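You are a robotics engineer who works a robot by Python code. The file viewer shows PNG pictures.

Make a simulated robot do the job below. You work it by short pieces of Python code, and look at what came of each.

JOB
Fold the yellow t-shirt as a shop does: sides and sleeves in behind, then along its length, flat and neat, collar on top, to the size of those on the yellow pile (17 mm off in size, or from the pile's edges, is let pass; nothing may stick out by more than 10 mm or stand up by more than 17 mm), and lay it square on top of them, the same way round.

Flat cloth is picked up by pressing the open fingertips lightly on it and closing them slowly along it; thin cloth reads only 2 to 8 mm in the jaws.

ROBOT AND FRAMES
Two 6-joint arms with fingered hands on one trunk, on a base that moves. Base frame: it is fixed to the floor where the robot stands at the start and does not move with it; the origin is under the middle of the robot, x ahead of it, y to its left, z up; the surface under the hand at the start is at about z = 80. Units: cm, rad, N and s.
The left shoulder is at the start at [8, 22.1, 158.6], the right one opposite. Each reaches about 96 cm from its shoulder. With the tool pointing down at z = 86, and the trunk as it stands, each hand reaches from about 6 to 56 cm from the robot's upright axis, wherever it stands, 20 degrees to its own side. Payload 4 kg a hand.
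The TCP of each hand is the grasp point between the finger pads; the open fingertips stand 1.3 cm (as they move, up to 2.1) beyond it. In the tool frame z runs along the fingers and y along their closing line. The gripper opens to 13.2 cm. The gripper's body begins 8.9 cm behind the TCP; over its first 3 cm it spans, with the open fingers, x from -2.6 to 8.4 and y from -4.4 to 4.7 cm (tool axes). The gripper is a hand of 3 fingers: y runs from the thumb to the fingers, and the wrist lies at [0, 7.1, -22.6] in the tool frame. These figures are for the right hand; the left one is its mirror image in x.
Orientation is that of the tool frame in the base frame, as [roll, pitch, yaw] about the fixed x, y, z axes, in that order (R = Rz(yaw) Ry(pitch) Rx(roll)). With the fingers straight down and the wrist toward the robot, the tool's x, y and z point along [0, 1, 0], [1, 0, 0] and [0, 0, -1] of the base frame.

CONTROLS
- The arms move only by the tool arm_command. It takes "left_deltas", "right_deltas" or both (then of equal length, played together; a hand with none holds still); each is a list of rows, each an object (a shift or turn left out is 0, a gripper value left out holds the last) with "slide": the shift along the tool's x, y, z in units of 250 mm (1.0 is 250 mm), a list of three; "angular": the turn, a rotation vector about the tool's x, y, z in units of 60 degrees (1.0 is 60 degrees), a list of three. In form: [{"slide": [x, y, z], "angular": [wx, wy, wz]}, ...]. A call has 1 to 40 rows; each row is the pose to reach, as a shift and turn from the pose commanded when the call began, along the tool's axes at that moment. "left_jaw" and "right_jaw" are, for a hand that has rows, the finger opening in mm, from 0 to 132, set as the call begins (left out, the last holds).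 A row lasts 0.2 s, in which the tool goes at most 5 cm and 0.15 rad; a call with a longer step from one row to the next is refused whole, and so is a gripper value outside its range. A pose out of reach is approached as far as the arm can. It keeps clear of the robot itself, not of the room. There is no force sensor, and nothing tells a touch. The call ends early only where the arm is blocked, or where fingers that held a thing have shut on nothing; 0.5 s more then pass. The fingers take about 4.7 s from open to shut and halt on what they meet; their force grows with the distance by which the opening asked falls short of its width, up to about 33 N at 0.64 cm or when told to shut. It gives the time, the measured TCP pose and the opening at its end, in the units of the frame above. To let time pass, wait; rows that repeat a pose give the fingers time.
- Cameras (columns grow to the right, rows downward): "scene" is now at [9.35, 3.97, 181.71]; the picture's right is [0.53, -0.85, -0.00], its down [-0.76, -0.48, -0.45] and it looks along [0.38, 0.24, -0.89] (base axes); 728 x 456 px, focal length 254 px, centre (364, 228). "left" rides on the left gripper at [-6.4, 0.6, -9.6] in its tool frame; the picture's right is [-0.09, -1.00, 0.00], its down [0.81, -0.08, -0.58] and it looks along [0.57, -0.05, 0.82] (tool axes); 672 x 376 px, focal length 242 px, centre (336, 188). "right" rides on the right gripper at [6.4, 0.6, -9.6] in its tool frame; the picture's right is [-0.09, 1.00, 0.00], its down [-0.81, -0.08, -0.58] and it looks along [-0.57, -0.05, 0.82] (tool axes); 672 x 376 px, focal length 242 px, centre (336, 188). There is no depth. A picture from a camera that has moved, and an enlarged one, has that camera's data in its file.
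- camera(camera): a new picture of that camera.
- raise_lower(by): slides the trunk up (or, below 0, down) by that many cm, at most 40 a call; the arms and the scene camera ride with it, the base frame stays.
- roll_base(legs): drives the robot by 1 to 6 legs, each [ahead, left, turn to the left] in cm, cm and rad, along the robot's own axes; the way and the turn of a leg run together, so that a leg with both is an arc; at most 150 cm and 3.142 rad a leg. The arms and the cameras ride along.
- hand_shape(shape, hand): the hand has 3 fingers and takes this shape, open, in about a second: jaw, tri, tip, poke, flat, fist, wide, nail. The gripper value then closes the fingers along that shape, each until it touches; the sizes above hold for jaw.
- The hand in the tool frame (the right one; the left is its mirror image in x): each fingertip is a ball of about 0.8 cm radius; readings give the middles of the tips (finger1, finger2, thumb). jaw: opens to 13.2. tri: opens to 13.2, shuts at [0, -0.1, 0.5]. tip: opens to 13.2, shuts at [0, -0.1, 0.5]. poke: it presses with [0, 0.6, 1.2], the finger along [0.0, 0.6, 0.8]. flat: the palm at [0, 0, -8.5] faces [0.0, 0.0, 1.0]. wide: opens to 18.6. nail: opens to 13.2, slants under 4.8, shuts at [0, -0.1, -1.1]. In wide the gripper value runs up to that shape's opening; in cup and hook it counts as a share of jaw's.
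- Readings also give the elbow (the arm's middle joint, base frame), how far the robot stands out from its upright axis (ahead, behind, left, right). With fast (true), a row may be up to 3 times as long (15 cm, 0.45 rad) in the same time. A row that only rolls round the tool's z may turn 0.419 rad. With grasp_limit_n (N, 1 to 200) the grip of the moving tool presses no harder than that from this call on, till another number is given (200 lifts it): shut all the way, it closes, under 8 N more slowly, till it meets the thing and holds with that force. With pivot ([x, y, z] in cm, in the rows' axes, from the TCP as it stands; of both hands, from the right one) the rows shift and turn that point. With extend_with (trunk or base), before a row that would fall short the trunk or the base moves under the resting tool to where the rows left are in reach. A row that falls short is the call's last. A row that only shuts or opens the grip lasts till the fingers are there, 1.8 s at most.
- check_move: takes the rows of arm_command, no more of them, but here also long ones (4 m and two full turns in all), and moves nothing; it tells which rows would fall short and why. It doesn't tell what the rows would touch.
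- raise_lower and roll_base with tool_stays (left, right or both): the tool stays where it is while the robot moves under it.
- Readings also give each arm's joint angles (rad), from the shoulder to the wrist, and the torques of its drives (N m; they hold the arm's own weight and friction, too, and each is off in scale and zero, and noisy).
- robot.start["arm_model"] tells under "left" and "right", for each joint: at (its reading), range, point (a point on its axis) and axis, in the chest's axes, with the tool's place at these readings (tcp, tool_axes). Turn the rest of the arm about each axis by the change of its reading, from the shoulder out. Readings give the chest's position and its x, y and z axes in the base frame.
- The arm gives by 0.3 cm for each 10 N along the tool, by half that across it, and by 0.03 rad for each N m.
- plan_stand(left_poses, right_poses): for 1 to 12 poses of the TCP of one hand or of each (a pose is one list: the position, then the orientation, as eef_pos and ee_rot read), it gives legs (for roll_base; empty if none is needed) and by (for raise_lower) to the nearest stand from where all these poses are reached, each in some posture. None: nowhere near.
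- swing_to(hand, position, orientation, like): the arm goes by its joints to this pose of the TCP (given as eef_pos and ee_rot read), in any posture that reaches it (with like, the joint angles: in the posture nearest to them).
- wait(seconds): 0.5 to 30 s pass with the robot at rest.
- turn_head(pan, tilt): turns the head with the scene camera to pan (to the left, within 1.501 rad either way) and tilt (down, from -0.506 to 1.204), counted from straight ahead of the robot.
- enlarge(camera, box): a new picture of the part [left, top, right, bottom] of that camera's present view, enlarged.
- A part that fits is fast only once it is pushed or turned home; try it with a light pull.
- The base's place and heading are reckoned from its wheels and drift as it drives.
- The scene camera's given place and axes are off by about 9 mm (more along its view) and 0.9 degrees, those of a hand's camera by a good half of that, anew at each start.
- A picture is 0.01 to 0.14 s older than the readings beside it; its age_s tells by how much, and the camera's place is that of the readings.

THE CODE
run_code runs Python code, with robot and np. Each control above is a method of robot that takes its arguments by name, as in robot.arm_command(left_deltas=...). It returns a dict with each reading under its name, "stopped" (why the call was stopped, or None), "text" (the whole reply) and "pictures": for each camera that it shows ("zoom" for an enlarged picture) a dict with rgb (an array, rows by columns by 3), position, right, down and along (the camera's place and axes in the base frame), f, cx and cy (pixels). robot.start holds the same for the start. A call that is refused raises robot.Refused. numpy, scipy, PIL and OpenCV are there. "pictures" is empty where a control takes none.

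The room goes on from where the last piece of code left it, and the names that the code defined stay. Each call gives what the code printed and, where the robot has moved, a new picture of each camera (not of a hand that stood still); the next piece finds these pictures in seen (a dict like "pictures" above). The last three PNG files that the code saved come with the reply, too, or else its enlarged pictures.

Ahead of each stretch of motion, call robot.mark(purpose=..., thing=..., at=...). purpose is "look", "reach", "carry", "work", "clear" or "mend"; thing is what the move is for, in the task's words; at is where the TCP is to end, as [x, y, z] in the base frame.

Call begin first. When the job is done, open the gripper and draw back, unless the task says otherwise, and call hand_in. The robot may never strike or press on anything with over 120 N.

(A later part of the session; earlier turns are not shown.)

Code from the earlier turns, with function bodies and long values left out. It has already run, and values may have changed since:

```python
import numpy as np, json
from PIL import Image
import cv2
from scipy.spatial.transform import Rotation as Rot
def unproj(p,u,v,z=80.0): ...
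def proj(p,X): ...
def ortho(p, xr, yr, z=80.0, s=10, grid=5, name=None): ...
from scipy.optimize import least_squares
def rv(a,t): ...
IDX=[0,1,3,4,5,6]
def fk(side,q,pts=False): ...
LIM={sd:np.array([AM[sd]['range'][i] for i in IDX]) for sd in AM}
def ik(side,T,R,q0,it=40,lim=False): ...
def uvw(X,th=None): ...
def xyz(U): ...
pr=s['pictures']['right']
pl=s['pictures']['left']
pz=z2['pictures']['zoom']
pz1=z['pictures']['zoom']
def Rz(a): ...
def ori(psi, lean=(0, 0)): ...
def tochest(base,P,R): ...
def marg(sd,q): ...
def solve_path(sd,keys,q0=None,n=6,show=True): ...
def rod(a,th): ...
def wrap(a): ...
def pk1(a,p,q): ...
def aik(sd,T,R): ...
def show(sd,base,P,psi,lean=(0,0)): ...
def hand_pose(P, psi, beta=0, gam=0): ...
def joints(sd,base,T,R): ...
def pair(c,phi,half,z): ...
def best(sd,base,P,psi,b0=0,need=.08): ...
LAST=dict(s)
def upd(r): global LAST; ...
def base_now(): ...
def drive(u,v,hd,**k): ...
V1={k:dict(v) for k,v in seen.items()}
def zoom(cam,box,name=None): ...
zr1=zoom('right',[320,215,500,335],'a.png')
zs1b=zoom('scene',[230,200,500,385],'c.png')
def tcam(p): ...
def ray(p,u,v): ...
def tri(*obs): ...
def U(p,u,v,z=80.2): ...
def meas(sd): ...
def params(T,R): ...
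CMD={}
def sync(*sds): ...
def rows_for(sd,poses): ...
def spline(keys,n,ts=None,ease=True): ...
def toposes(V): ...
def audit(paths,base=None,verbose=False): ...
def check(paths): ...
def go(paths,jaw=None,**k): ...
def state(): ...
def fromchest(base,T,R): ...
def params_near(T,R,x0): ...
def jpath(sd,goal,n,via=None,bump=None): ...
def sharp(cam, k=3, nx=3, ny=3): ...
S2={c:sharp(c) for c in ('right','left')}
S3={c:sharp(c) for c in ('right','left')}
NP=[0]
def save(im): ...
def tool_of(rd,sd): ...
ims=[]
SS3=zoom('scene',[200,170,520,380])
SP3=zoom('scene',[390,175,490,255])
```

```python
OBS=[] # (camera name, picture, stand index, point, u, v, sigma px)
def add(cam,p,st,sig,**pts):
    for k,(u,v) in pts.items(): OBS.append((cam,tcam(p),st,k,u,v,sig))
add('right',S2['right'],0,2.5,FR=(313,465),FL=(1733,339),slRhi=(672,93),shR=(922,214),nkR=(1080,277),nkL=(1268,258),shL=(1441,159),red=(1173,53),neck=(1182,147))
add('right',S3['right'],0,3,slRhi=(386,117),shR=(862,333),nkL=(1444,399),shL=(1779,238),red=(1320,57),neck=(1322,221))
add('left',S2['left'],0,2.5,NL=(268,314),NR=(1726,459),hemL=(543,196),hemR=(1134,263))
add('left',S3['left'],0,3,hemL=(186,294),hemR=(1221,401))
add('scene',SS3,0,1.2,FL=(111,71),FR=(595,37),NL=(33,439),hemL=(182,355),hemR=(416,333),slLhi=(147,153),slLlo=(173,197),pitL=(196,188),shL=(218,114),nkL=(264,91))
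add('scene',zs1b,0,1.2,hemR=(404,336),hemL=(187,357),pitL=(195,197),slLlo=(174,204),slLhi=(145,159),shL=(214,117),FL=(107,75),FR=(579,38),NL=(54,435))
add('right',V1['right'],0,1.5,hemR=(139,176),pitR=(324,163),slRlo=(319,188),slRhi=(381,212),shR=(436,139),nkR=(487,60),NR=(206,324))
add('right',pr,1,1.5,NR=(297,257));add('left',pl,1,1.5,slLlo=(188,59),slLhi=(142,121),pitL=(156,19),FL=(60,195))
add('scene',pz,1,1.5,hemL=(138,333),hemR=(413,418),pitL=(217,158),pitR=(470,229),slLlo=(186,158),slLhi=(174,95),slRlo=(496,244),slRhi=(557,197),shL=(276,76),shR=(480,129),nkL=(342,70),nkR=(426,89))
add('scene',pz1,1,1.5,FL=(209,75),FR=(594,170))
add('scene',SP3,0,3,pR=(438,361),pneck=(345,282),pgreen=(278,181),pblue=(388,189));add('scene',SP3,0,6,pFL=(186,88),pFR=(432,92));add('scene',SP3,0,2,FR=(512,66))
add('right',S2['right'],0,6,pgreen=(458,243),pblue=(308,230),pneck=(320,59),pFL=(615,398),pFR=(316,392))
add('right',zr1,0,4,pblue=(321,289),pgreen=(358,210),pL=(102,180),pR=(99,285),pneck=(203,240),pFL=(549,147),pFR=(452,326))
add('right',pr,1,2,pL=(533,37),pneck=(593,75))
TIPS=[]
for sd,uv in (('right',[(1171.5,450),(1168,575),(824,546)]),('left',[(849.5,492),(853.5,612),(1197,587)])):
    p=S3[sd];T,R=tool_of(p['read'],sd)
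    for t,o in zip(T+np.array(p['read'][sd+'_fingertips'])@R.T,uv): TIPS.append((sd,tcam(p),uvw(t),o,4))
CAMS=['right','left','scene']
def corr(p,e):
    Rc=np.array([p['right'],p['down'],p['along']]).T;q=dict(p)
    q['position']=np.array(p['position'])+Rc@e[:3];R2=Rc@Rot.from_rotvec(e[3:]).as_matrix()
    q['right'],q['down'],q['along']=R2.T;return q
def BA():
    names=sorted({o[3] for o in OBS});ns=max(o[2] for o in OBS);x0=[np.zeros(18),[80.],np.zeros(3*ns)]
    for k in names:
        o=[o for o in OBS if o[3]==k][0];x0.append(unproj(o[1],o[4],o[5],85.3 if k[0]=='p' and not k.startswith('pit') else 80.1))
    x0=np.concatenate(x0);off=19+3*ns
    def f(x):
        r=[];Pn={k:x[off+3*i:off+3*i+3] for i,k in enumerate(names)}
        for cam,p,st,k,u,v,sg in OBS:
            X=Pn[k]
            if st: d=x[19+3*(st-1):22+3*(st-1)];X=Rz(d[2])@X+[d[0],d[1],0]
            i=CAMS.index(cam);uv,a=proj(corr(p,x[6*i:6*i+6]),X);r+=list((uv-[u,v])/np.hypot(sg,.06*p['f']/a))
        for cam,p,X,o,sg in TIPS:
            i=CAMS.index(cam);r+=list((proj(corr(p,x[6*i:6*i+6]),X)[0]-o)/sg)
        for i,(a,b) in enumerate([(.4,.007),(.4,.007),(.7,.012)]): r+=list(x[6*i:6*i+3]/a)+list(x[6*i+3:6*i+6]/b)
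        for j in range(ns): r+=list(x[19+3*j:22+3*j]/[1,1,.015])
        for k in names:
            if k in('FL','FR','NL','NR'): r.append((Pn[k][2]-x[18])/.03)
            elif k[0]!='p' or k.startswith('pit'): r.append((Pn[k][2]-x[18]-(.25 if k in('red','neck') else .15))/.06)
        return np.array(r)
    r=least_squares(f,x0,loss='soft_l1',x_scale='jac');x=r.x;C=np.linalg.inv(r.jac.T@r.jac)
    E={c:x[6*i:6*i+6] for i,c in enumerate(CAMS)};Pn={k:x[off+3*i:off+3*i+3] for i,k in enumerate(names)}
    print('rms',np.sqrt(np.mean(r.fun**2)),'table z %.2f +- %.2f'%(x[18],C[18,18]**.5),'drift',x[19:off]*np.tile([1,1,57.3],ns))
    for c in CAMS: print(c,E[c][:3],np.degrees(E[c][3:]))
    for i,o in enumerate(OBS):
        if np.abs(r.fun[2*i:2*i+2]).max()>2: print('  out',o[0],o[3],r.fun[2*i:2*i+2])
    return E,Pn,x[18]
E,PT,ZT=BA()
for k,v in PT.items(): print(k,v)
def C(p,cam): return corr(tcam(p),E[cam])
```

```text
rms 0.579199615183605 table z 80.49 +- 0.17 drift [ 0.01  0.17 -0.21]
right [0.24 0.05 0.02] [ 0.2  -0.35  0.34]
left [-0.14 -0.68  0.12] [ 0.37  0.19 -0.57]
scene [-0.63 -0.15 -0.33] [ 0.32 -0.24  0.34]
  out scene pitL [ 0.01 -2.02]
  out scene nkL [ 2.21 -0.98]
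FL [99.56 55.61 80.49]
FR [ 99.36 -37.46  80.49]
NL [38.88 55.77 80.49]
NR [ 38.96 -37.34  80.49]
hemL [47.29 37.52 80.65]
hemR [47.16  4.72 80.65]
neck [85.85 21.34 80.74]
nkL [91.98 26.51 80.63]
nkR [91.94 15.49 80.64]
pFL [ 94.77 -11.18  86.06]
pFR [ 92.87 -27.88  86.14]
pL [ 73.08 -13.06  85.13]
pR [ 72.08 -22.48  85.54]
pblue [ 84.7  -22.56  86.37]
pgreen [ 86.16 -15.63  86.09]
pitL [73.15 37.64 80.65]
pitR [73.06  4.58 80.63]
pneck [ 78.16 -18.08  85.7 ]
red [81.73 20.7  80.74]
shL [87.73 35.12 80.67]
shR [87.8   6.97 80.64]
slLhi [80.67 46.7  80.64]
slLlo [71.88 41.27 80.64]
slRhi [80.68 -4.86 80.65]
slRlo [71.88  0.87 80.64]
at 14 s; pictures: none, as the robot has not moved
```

```python
import time
a=ortho(C(SP3,'scene'),(68,100),(-34,-4),z=85.7,s=22,grid=2)
b=ortho(C(S2['right'],'right'),(68,100),(-34,-4),z=85.7,s=22,grid=2)
c=ortho(C(zr1,'right'),(68,100),(-34,-4),z=85.7,s=22,grid=2)
time.sleep(1);print(save(np.hstack([a,b,c])))
```

```text
v005.png
at 14 s; pictures: v005.png
```

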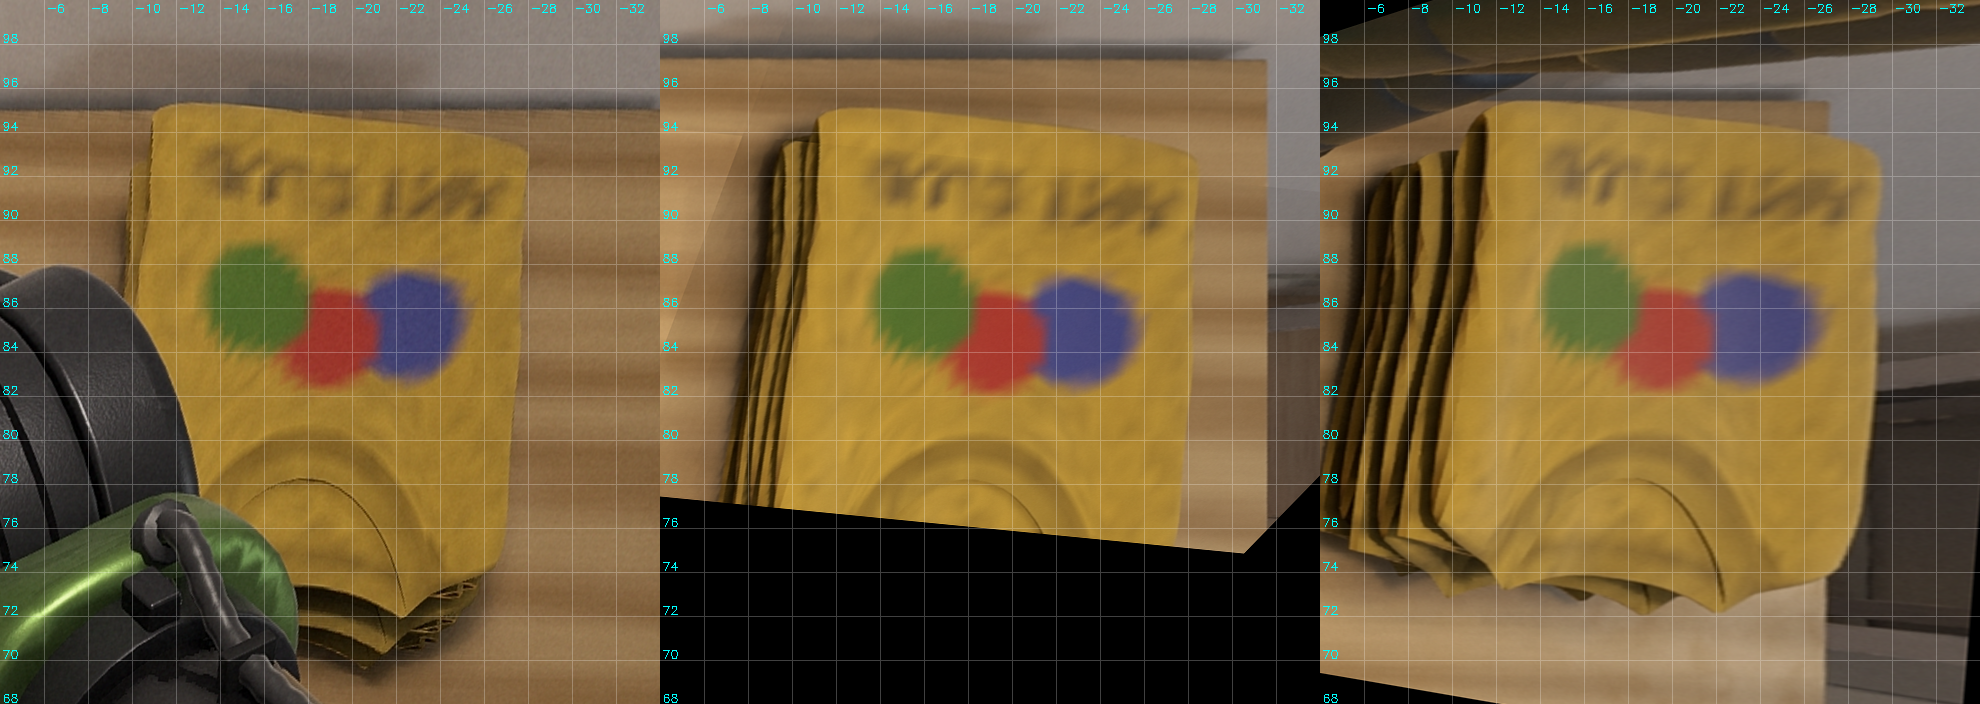

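```python
def line(goals,n,ease=True):
    return {sd:spline([params_near(*CMD[sd],g[3:]),g],n,ease=ease) for sd,g in goals.items()}
robot.mark(purpose='reach',thing='yellow t-shirt',at=[float(a) for a in xyz([87.2,12.1,81.9])])
upd(robot.raise_lower(by=-9.5));sync()
GA={'right':[87.2,12.1,82.0,90,0,0],'left':[49.8,12.1,82.0,90,0,0]}
P=line(GA,5);audit(P);go(P);state()
S4={c:sharp(c) for c in ('right','left')}
save(np.vstack([S4['right']['rgb'][200:800,400:1600],S4['left']['rgb'][200:800,400:1600]]))
```

```text
right n 5 step 0.86 cm 0.001 rad min marg 0.09 at 0 over 0.0 dq 0.04 end [-0.44  0.94  0.63 -0.65 -1.85 -1.22]
left n 5 step 0.88 cm 0.001 rad min marg 0.20 at 0 over 0.0 dq 0.02 end [-0.59 -0.2   2.31  0.57 -1.66  2.35]
left pinch [49.84 12.17 81.96 89.92  0.09 -0.11] cmd [49.8 12.1 82.  90.   0.   0. ] gap 3.87 
    tips [[-1.18, 2.8, 0.43], [1.21, 2.72, 0.56], [-0.03, -2.85, 0.45]] tq [0.56, 3.42, -0.24, 6.11, 0.44, 0.78, 0.41] q [-0.592, -0.206, 0.0, 2.323, 0.567, -1.667, 2.339]
right pinch [87.19 12.13 81.88 90.09 -0.02 -0.11] cmd [87.2 12.1 82.  90.   0.   0. ] gap 4.11 
    tips [[1.28, 2.8, 0.42], [-1.25, 2.84, 0.53], [0.03, -2.93, 0.38]] tq [-0.23, 30.31, -0.16, 4.64, -0.32, -0.12, 0.12] q [-0.445, 0.922, 0.0, 0.663, -0.649, -1.864, -1.22]
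base [ 18.85  12.1    0.4  128.1 ] t 17.2
at 17 s; pictures: scene, right, left, v006.png
```

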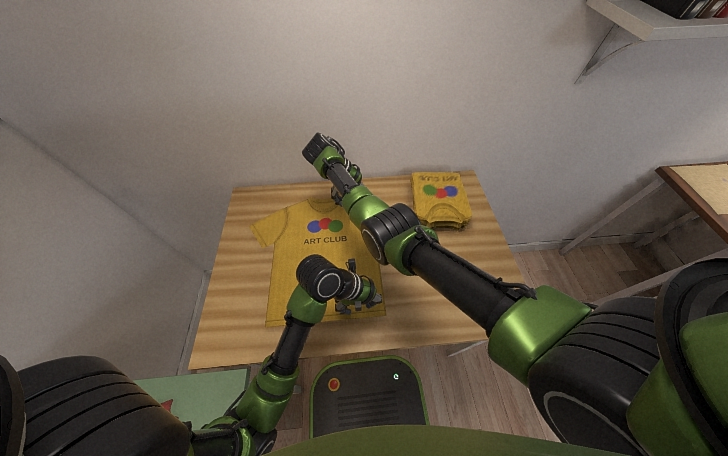

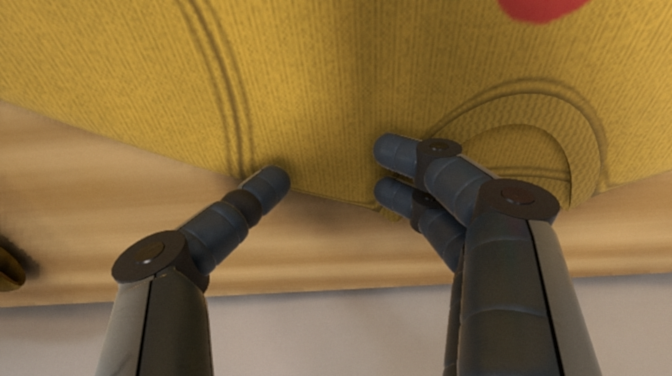

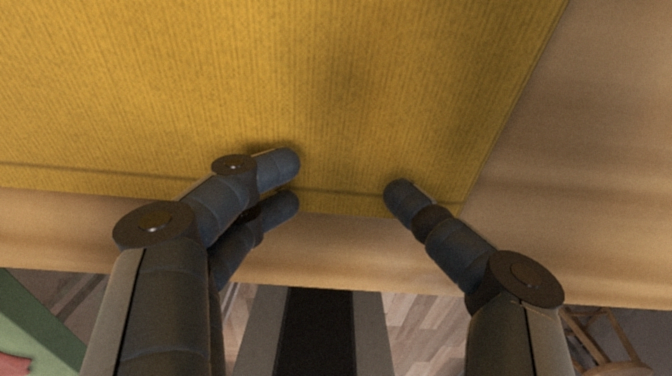

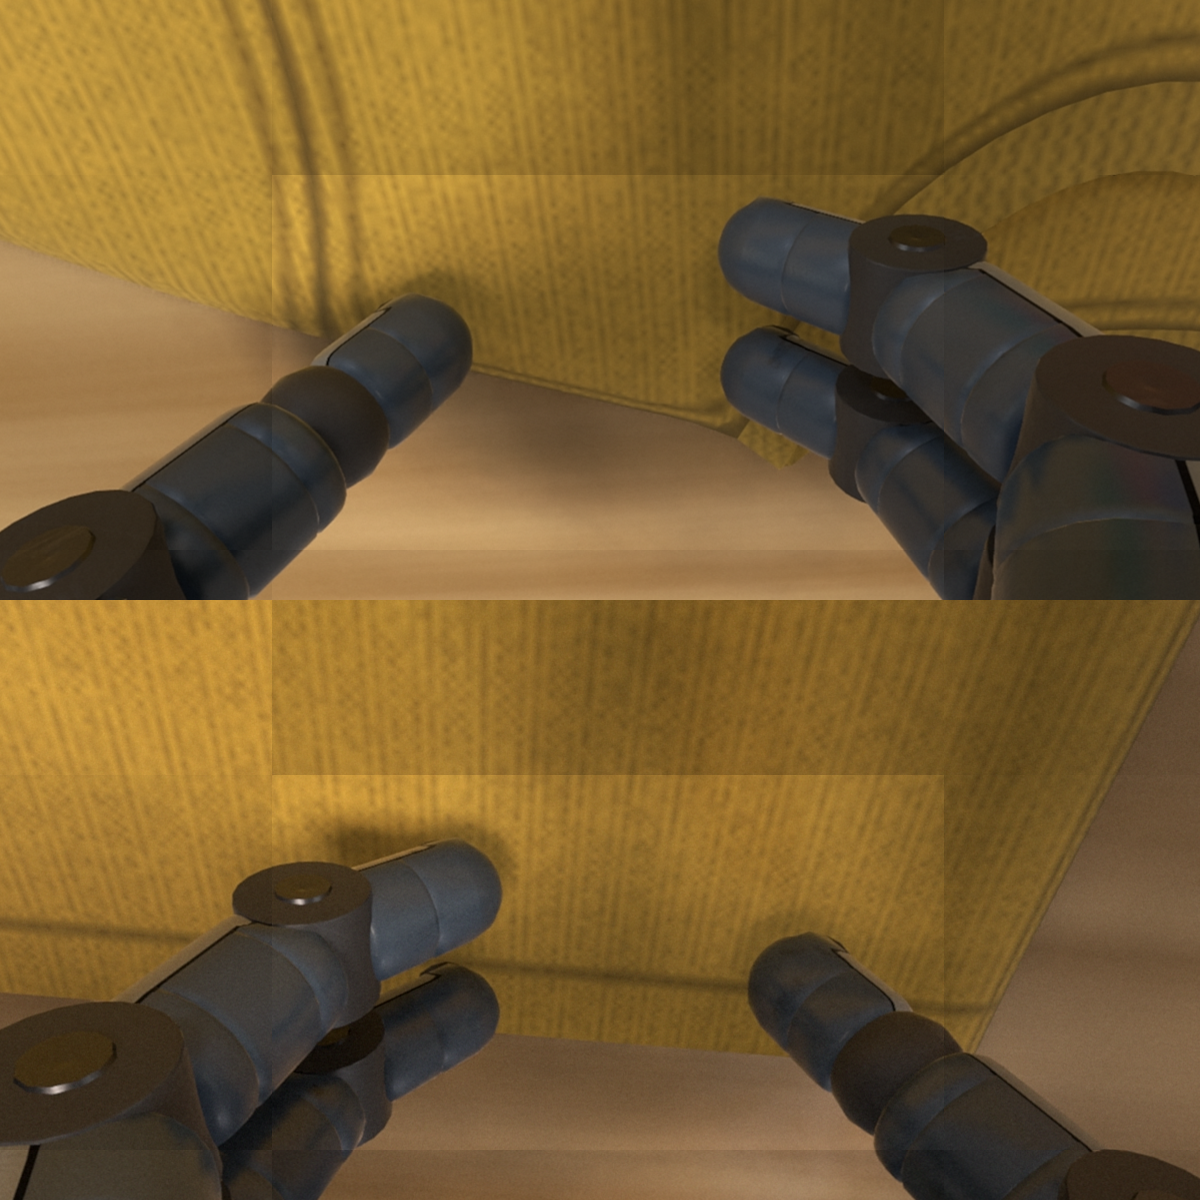

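```python
def force(sd,tq0):
    q=np.array(LAST[sd+'_joint angles'])[IDX];T,R,Pj,A=fk(sd,q,True)
    J=np.cross(A,(T-Pj)/100);d=(np.array(LAST[sd+'_joint torques'])-tq0)[IDX]
    sg=np.array([.4,.6,.3,.08,.12,.08])
    return -float((J[:,2]/sg)@(d/sg)/((J[:,2]/sg)@(J[:,2]/sg)))
TQ0={sd:np.array(LAST[sd+'_joint torques']) for sd in GA}
def report():
    for sd in ('right','left'):
        print(sd,'cmd z %.2f'%params(*CMD[sd])[2],'z %.2f'%params(*meas(sd))[2],'F %.1f'%force(sd,TQ0[sd]),'gap',LAST[sd+'_finger_gap'],LAST[sd+'_fingertips'],LAST[sd+'_joint torques'])
for zz in (81.65,81.4):
    for sd in GA: GA[sd][2]=zz
    go(line(GA,1));report()
    if max(force(sd,TQ0[sd]) for sd in GA)>3: break
```

```text
right cmd z 81.65 z 81.58 F -0.5 gap 4.11 [[1.28, 2.8, 0.42], [-1.25, 2.84, 0.53], [0.03, -2.93, 0.38]] [-0.16, 31.07, -0.3, 4.65, -0.32, -0.12, 0.1]
left cmd z 81.65 z 81.61 F -0.3 gap 3.87 [[-1.18, 2.8, 0.43], [1.21, 2.72, 0.56], [-0.03, -2.85, 0.45]] [0.53, 3.35, -0.28, 6.17, 0.49, 0.78, 0.42]
right cmd z 81.40 z 81.28 F -0.3 gap 4.11 [[1.28, 2.8, 0.42], [-1.25, 2.84, 0.53], [0.03, -2.93, 0.38]] [0.21, 30.76, -0.03, 4.68, -0.32, -0.11, 0.06]
left cmd z 81.40 z 81.36 F 0.0 gap 3.87 [[-1.18, 2.8, 0.43], [1.21, 2.72, 0.56], [-0.03, -2.85, 0.45]] [0.18, 3.34, -0.37, 6.16, 0.44, 0.73, 0.43]
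at 18 s; pictures: scene, right, left
```

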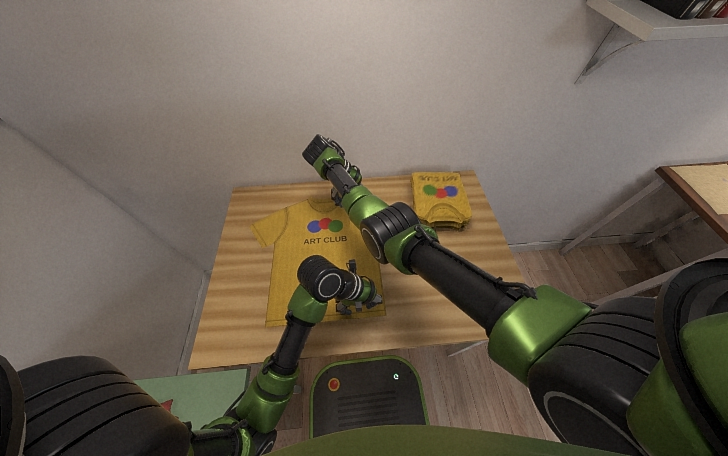

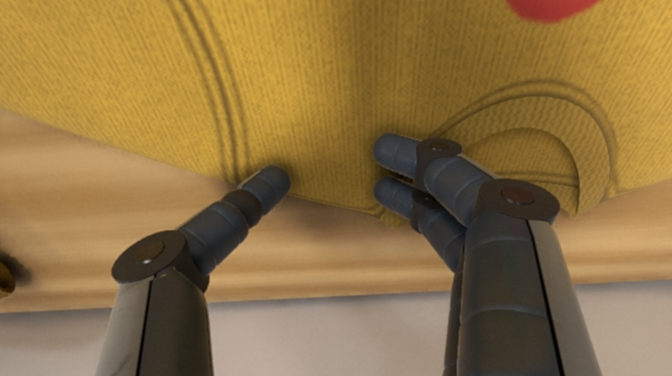

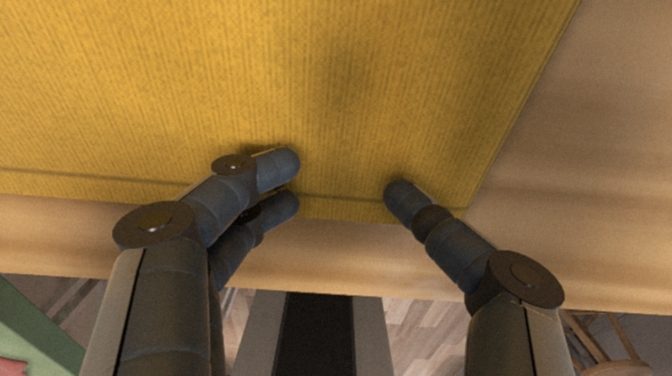

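```python
todo=['right','left']
for i in range(4):
    for sd in todo: GA[sd][2]-=.22
    go(line({sd:GA[sd] for sd in todo},1));report()
    todo=[sd for sd in todo if force(sd,TQ0[sd])<2.5]
    if not todo: break
```

```text
right cmd z 81.18 z 81.10 F -0.2 gap 4.11 [[1.28, 2.8, 0.42], [-1.25, 2.84, 0.53], [0.03, -2.93, 0.38]] [0.04, 31.02, -0.18, 4.44, -0.32, -0.11, 0.07]
left cmd z 81.18 z 81.12 F 1.0 gap 3.87 [[-1.18, 2.8, 0.43], [1.21, 2.72, 0.56], [-0.03, -2.85, 0.45]] [0.46, 3.06, -0.27, 5.91, 0.34, 0.65, 0.41]
right cmd z 80.96 z 80.99 F 3.3 gap 4.13 [[1.28, 2.8, 0.42], [-1.25, 2.84, 0.53], [0.03, -2.93, 0.38]] [-0.03, 27.72, -0.24, 3.77, -0.12, -0.23, -0.01]
left cmd z 80.96 z 81.03 F 3.3 gap 3.9 [[-1.18, 2.8, 0.43], [1.21, 2.72, 0.56], [-0.03, -2.85, 0.45]] [1.2, 3.4, -0.23, 5.12, 0.14, 0.49, 0.33]
at 20 s; pictures: scene, left
```

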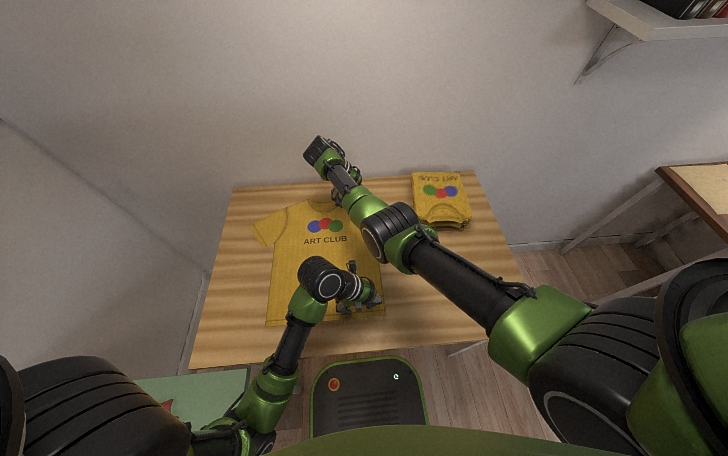

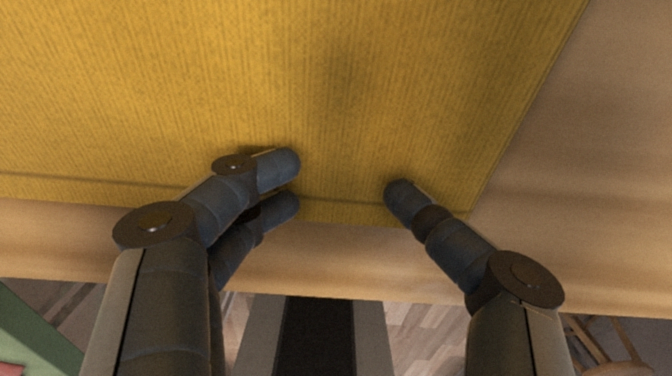

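```python
robot.mark(purpose='work',thing='yellow t-shirt',at=[float(a) for a in xyz([87.2,12.1,81.4])])
for sd in GA: GA[sd][2]=80.88
r=go({sd:np.array([GA[sd]]*10,float) for sd in GA},jaw=0,grasp_limit_n=7);report();print(r['text'])
S5={c:sharp(c) for c in ('right','left')}
save(np.vstack([S5['right']['rgb'][200:800,400:1600],S5['left']['rgb'][200:800,400:1600]]))
```

```text
right cmd z 80.88 z 81.07 F 4.9 gap 0.0 [[1.19, 0.73, 0.62], [-1.12, 0.79, 0.62], [-0.06, -1.02, 0.54]] [0.29, 26.66, -0.34, 3.19, -0.11, 0.1, 0.19]
left cmd z 80.88 z 81.07 F 3.9 gap 0.0 [[-1.24, 0.66, 0.55], [1.2, 0.71, 0.63], [0.02, -1.03, 0.45]] [-0.05, 1.8, -0.17, 4.68, 0.43, 0.28, 0.54]
time_s: 24.0
left_eef_pos: [45.32, 23.88, 81.62]
left_ee_rot: [-3.142, -0.002, -2.897]
left_finger_gap: 0.0
left_shape: jaw
left_fingertips: [[-1.24, 0.66, 0.55], [1.2, 0.71, 0.63], [0.02, -1.03, 0.45]]
left_joint angles: [-0.592, -0.213, 0.0, 2.299, 0.569, -1.644, 2.325]
left_joint torques: [-0.05, 1.8, -0.17, 4.68, 0.43, 0.28, 0.54]
left_elbow: [13.7, 41.1, 90.7]
right_eef_pos: [81.66, 33.13, 81.62]
right_ee_rot: [3.14, -0.002, -2.895]
right_finger_gap: 0.0
right_shape: jaw
right_fingertips: [[1.19, 0.73, 0.62], [-1.12, 0.79, 0.62], [-0.06, -1.02, 0.54]]
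right_joint angles: [-0.443, 0.946, 0.0, 0.59, -0.639, -1.827, -1.192]
right_joint torques: [0.29, 26.66, -0.34, 3.19, -0.11, 0.1, 0.19]
right_elbow: [53.8, 17.9, 109.3]
left joints allow a turn about the tool's z of: [0.524, -0.698]
right joints allow a turn about the tool's z of: [0.175, -1.745]
trunk travel left (down, up): [-53.3, 30.7]
robot x, y, heading: [15.34, 16.33, 0.253]
stands out: [73.0, 29.0, 32.0, 32.0]
chest position: [15.64, 16.41, 128.1]
chest axes: [[0.9676, 0.2526, -0.0014], [-0.2526, 0.9676, -0.0007], [0.0012, 0.001, 1.0]]
head pan, tilt: [-0.099, 0.998]
at 24 s; pictures: scene, right, left, v007.png
```

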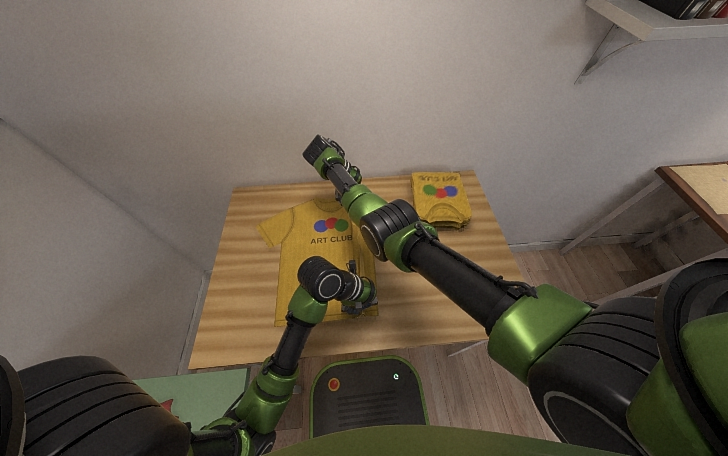

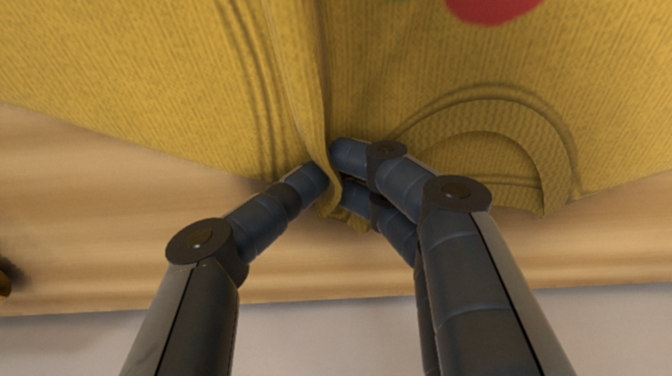

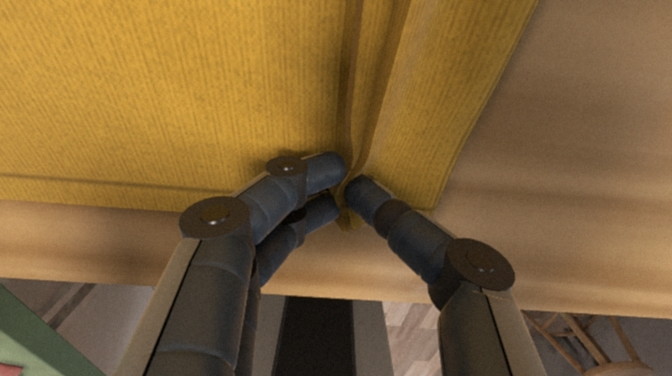

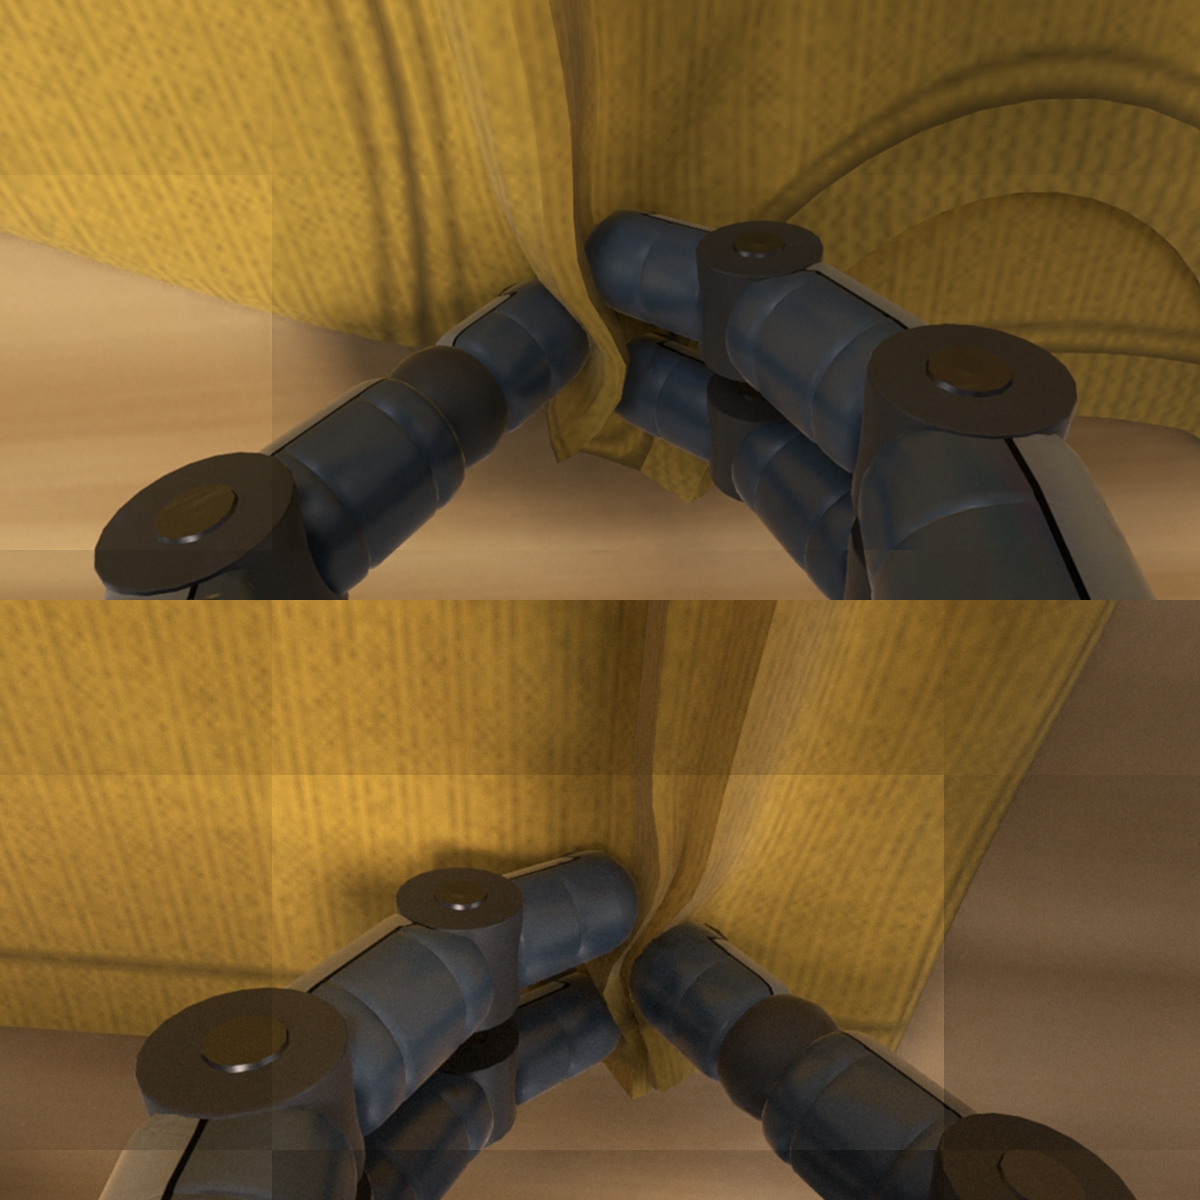

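```python
robot.mark(purpose='work',thing='yellow t-shirt',at=[float(a) for a in xyz([87.2,12.1,116])])
for sd in GA: GA[sd][2]=85.0
P=line(GA,6);audit(P)
r=go(P,grasp_limit_n=25);report()
S6={c:sharp(c) for c in ('right','left')}
save(np.vstack([S6['right']['rgb'][100:800,400:1600],S6['left']['rgb'][100:800,400:1600]]))
save(zoom('scene',[240,180,420,340])['rgb'])
```

```text
right n 6 step 1.03 cm 0.000 rad min marg 0.08 at 5 over 0.0 dq 0.04 end [-0.44  0.92  0.74 -0.67 -1.93 -1.28]
left n 6 step 1.03 cm 0.000 rad min marg 0.20 at 5 over 0.0 dq 0.03 end [-0.59 -0.15  2.37  0.58 -1.75  2.4 ]
right cmd z 85.00 z 84.94 F -0.9 gap 0.0 [[1.18, 0.64, 0.48], [-1.21, 0.72, 0.57], [0.03, -0.73, 0.46]] [-0.49, 32.1, -0.11, 4.39, -0.34, -0.12, 0.13]
left cmd z 85.00 z 84.93 F -0.9 gap 0.0 [[-1.25, 0.55, 0.52], [1.2, 0.47, 0.45], [0.09, -0.69, 0.32]] [0.88, 3.91, -0.21, 6.33, 0.63, 0.55, 0.45]
at 26 s; pictures: scene, right, left, v008.png, v009.png
```

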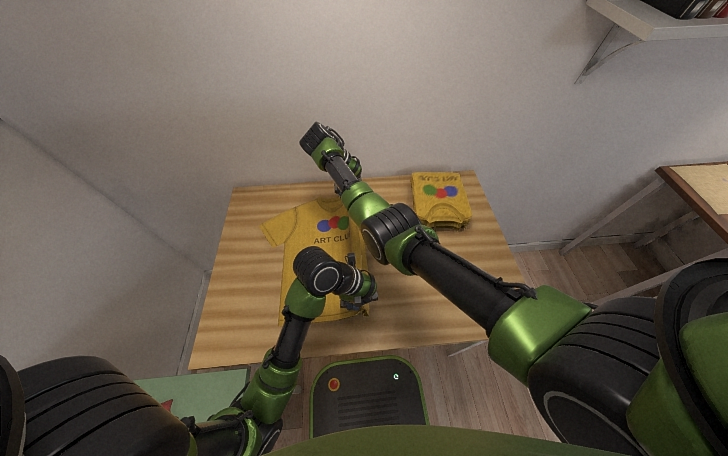

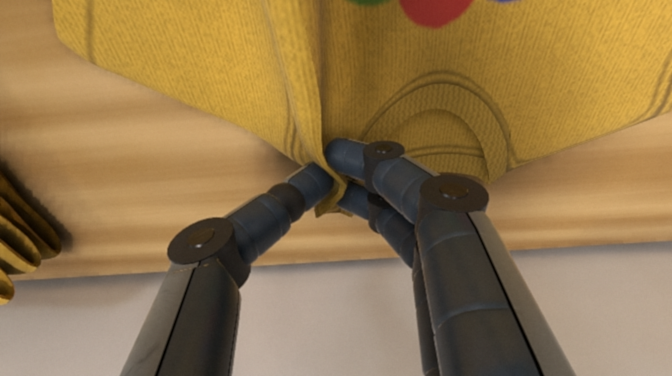

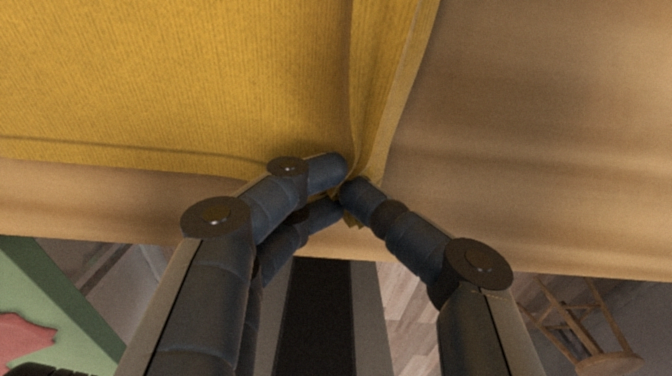

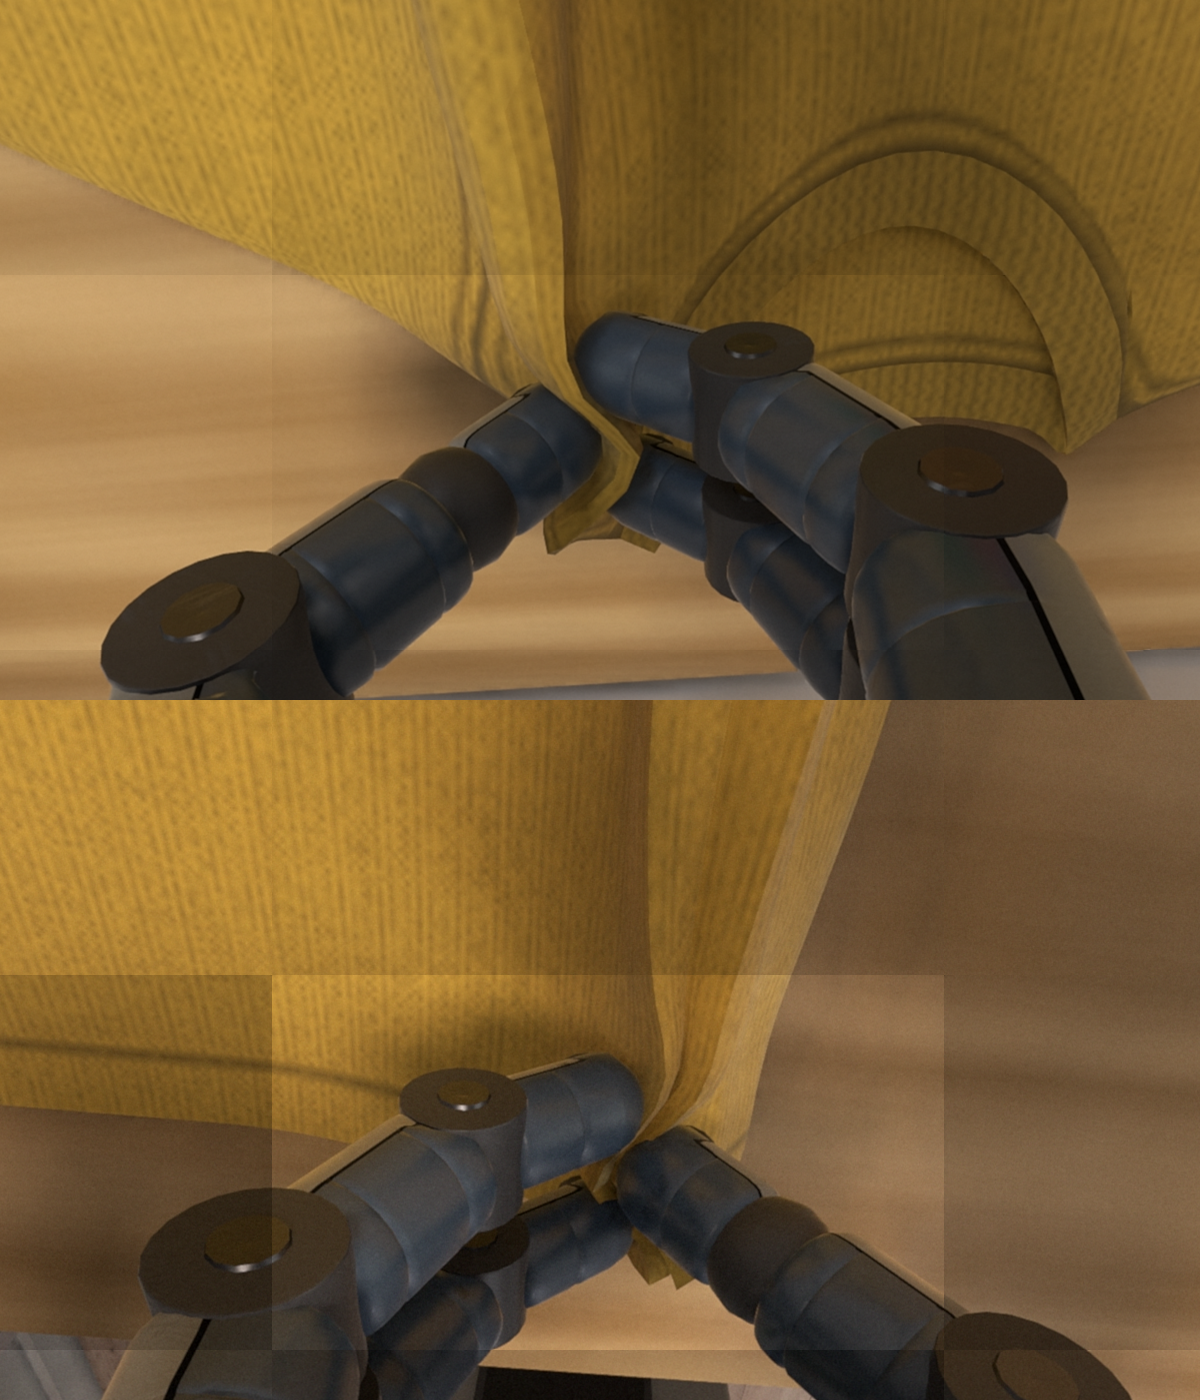

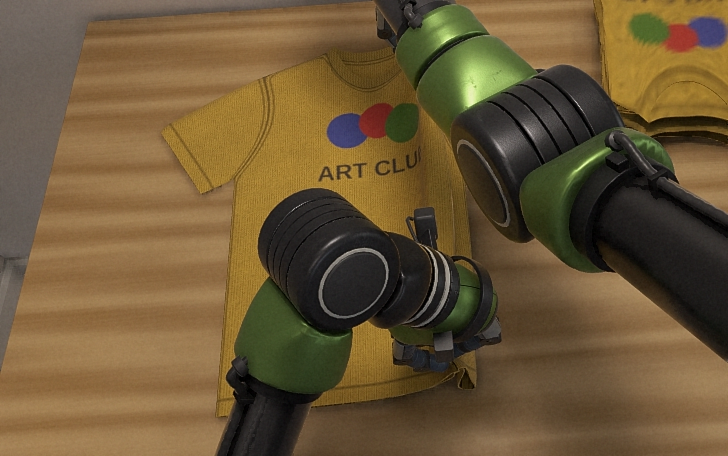

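```python
upd(robot.raise_lower(by=30.3));sync();state()
save(zoom('scene',[250,150,450,350])['rgb'])
```

```text
left pinch [ 49.91  12.17 115.16  89.98  -0.02   0.29] cmd [ 49.91  12.17 115.16  89.98  -0.02   0.29] gap 0.0 
    tips [[-1.25, 0.55, 0.52], [1.2, 0.47, 0.45], [0.09, -0.69, 0.32]] tq [0.22, 4.87, -0.31, 6.26, 0.54, 0.51, 0.52] q [-0.588, -0.161, 0.0, 2.377, 0.579, -1.754, 2.396]
right pinch [ 87.25  12.12 115.13  90.09   0.09   0.29] cmd [ 87.25  12.12 115.13  90.09   0.09   0.29] gap 0.0 
    tips [[1.18, 0.64, 0.48], [-1.21, 0.72, 0.57], [0.03, -0.73, 0.46]] tq [-0.02, 31.51, -0.13, 4.79, -0.44, -0.13, 0.04] q [-0.443, 0.918, 0.0, 0.756, -0.665, -1.939, -1.283]
base [ 18.85  12.1    0.4  158.41] t 30.2
at 31 s; pictures: scene, right, left, v010.png
```

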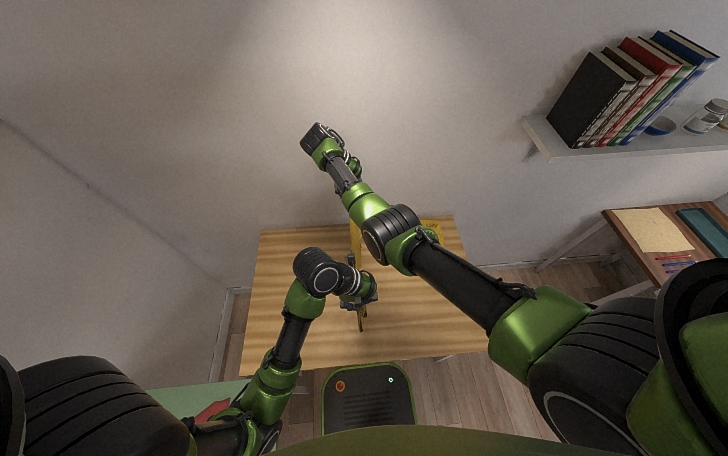

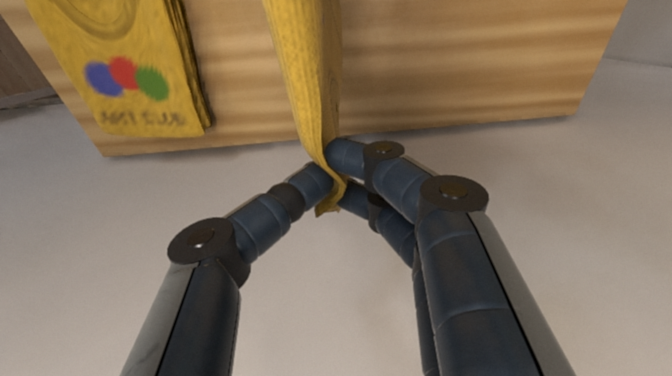

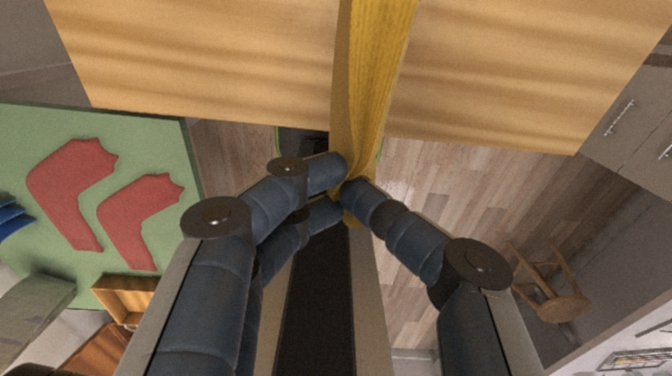

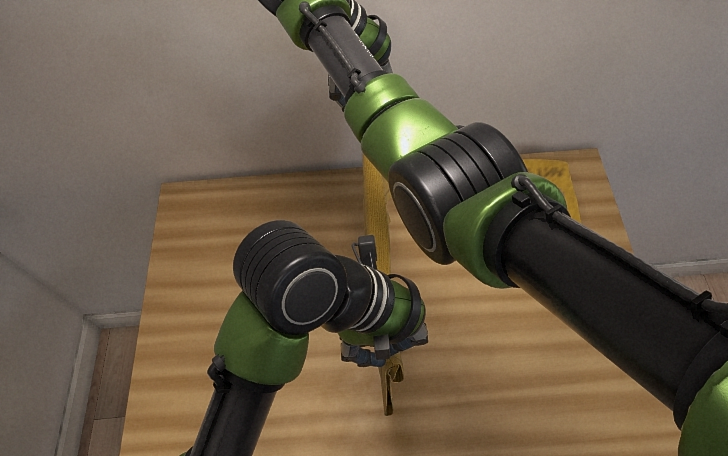

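```python
B=base_now();HALF=18.7;ZH=115.3
phis=np.linspace(0,180,13)
def mk(x,phi):
    pp=pair(x[:2],phi,HALF,ZH)
    return {'right':np.r_[pp['right'],90-phi+x[2],x[3],x[4]],'left':np.r_[pp['left'],90-phi+x[5],x[6],x[7]]}
xs=np.array([68.58,12.15,0,0,0,0,0,0]);xe=np.array([65,24.5,0,10,0,0,25,0])
def resid(z):
    X=np.vstack([xs,z.reshape(-1,8)]);r=[]
    for x,phi in zip(X[1:],phis[1:]):
        for sd,v in mk(x,phi).items():
            q,ov=joints(sd,B,*hand_pose(v[:3],*v[3:]))
            r+=list(np.maximum(0,.09-np.minimum(q-LIM[sd][:,0],LIM[sd][:,1]-q))*300)+[max(0,.45-q[2])*50+ov*10]
        r+=[x[2]/8,x[5]/8,x[4]/6,x[7]/6,x[3]/60,x[6]/60,max(0,x[0]+HALF*abs(np.cos(np.radians(phi)))-87.5)]
    r+=list((X[-1,:2]-xe[:2])*3)+list((X[-1,[2,5]])/1)+list((X[-1,[3,6]]-xe[[3,6]])/15)
    r+=list((np.diff(X,2,axis=0)/[.7,.7,4,6,4,4,6,4]).ravel())+list((np.diff(X,axis=0)/[3,3,10,20,10,10,20,10]).ravel())
    return np.array(r)
z0=np.array([xs+(xe-xs)*t+np.array([0,0,0,55,0,0,55,0])*np.sin(np.pi*t)**.6 for t in np.linspace(0,1,13)[1:]]).real
z0=np.nan_to_num(z0)
sol=least_squares(resid,z0.ravel(),max_nfev=25,diff_step=None,x_scale=np.tile([1,1,3,3,3,3,3,3],12));X=np.vstack([xs,sol.x.reshape(-1,8)]);print(sol.cost);print(np.c_[phis,X])
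```

```text
54.358955818751035
[[  0.    68.58  12.15   0.     0.     0.     0.     0.     0.  ]
 [ 15.    70.54  13.7    5.75  25.67  -1.97   1.47  17.83 -11.39]
 [ 30.    71.95  15.16   5.99  39.53  -1.97   1.89  34.96 -17.65]
 [ 45.    73.26  16.5    4.33  46.36  -1.43   1.47  45.54 -13.71]
 [ 60.    74.32  17.74   2.54  49.48  -0.79   0.89  50.18  -7.73]
 [ 75.    75.    18.9    1.25  50.93   0.17   0.39  51.57  -3.25]
 [ 90.    75.17  19.96   0.51  51.63   2.12   0.04  51.4   -0.72]
 [105.    74.78  20.94   0.15  51.5    5.87  -0.18  50.58   0.45]
 [120.    73.8   21.82  -0.05  49.39  11.64  -0.3   49.25   0.91]
 [135.    72.23  22.61  -0.28  43.01  17.5   -0.35  47.15   1.1 ]
 [150.    70.16  23.32  -0.62  31.1   17.37  -0.32  44.34   1.3 ]
 [165.    67.73  23.94  -0.42  21.16  10.93  -0.21  41.36   1.8 ]
 [180.    65.12  24.5   -0.02  12.21   3.84  -0.07  38.78   2.8 ]]
at 31 s; pictures: none, as the robot has not moved
```

```python
from scipy.interpolate import CubicSpline
XS=CubicSpline(phis,X,axis=0)
def turn_rows(a,b,n):
    ph=np.linspace(a,b,200);Vs=[mk(XS(p),p) for p in ph];d=[0]
    for v0,v1 in zip(Vs,Vs[1:]):
        d.append(max(np.linalg.norm(Rot.from_matrix(hand_pose(v0[sd][:3],*v0[sd][3:])[1].T@hand_pose(v1[sd][:3],*v1[sd][3:])[1]).as_rotvec()) for sd in v0))
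    d=np.cumsum(d);t=np.linspace(0,1,n+1)[1:];t=t-.45*np.sin(2*np.pi*t)/(2*np.pi)
    pq=np.interp(t*d[-1],d,ph)
    return {sd:np.array([mk(XS(p),p)[sd] for p in pq]) for sd in ('right','left')}
P=turn_rows(0,90,21);audit(P);r=check(P)
assert 'every row' in r['text']
robot.mark(purpose='work',thing='yellow t-shirt',at=[float(a) for a in xyz([46.4,24.5,115.5])])
go(P);state()
H90=zoom('scene',[240,150,460,350]);save(H90['rgb'])
```

```text
right n 21 step 1.49 cm 0.141 rad min marg 0.08 at 1 over 0.0 dq 0.13 end [-0.27  0.02  2.09 -0.03 -1.9   0.23]
left n 21 step 3.11 cm 0.141 rad min marg 0.08 at 7 over 0.0 dq 0.21 end [ 0.12 -0.    2.11  0.04 -1.91 -0.12]
every row is in reach
left fingertips at the last pose, as now bent (base frame): [[64.0, 54.7, 116.0], [63.4, 57.0, 115.9], [62.8, 55.6, 115.1]]
right fingertips at the last pose, as now bent (base frame): [[72.6, 20.8, 115.9], [73.4, 18.6, 115.9], [72.1, 19.5, 114.9]]
left pinch [ 75.08  38.65 115.38   0.13  51.71  -0.74] cmd [ 75.17  38.66 115.3    0.04  51.4   -0.72] gap 0.0 
    tips [[-1.25, 0.55, 0.52], [1.2, 0.47, 0.45], [-0.03, -0.72, 0.27]] tq [0.69, 7.56, -0.28, 6.46, -0.09, 0.75, 0.5] q [0.126, -0.009, 0.0, 2.126, 0.038, -1.915, -0.124]
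right pinch [ 75.22   1.37 115.36   0.18  51.7    2.13] cmd [ 75.17   1.26 115.3    0.51  51.63   2.12] gap 0.0 
    tips [[1.18, 0.64, 0.48], [-1.21, 0.72, 0.57], [0.06, -0.55, 0.29]] tq [-0.3, 12.66, -0.25, 4.2, -0.13, 0.23, 0.21] q [-0.288, 0.016, 0.0, 2.096, -0.033, -1.906, 0.251]
base [ 18.85  12.1    0.4  158.41] t 36.3
at 37 s; pictures: scene, right, left, v011.png
```

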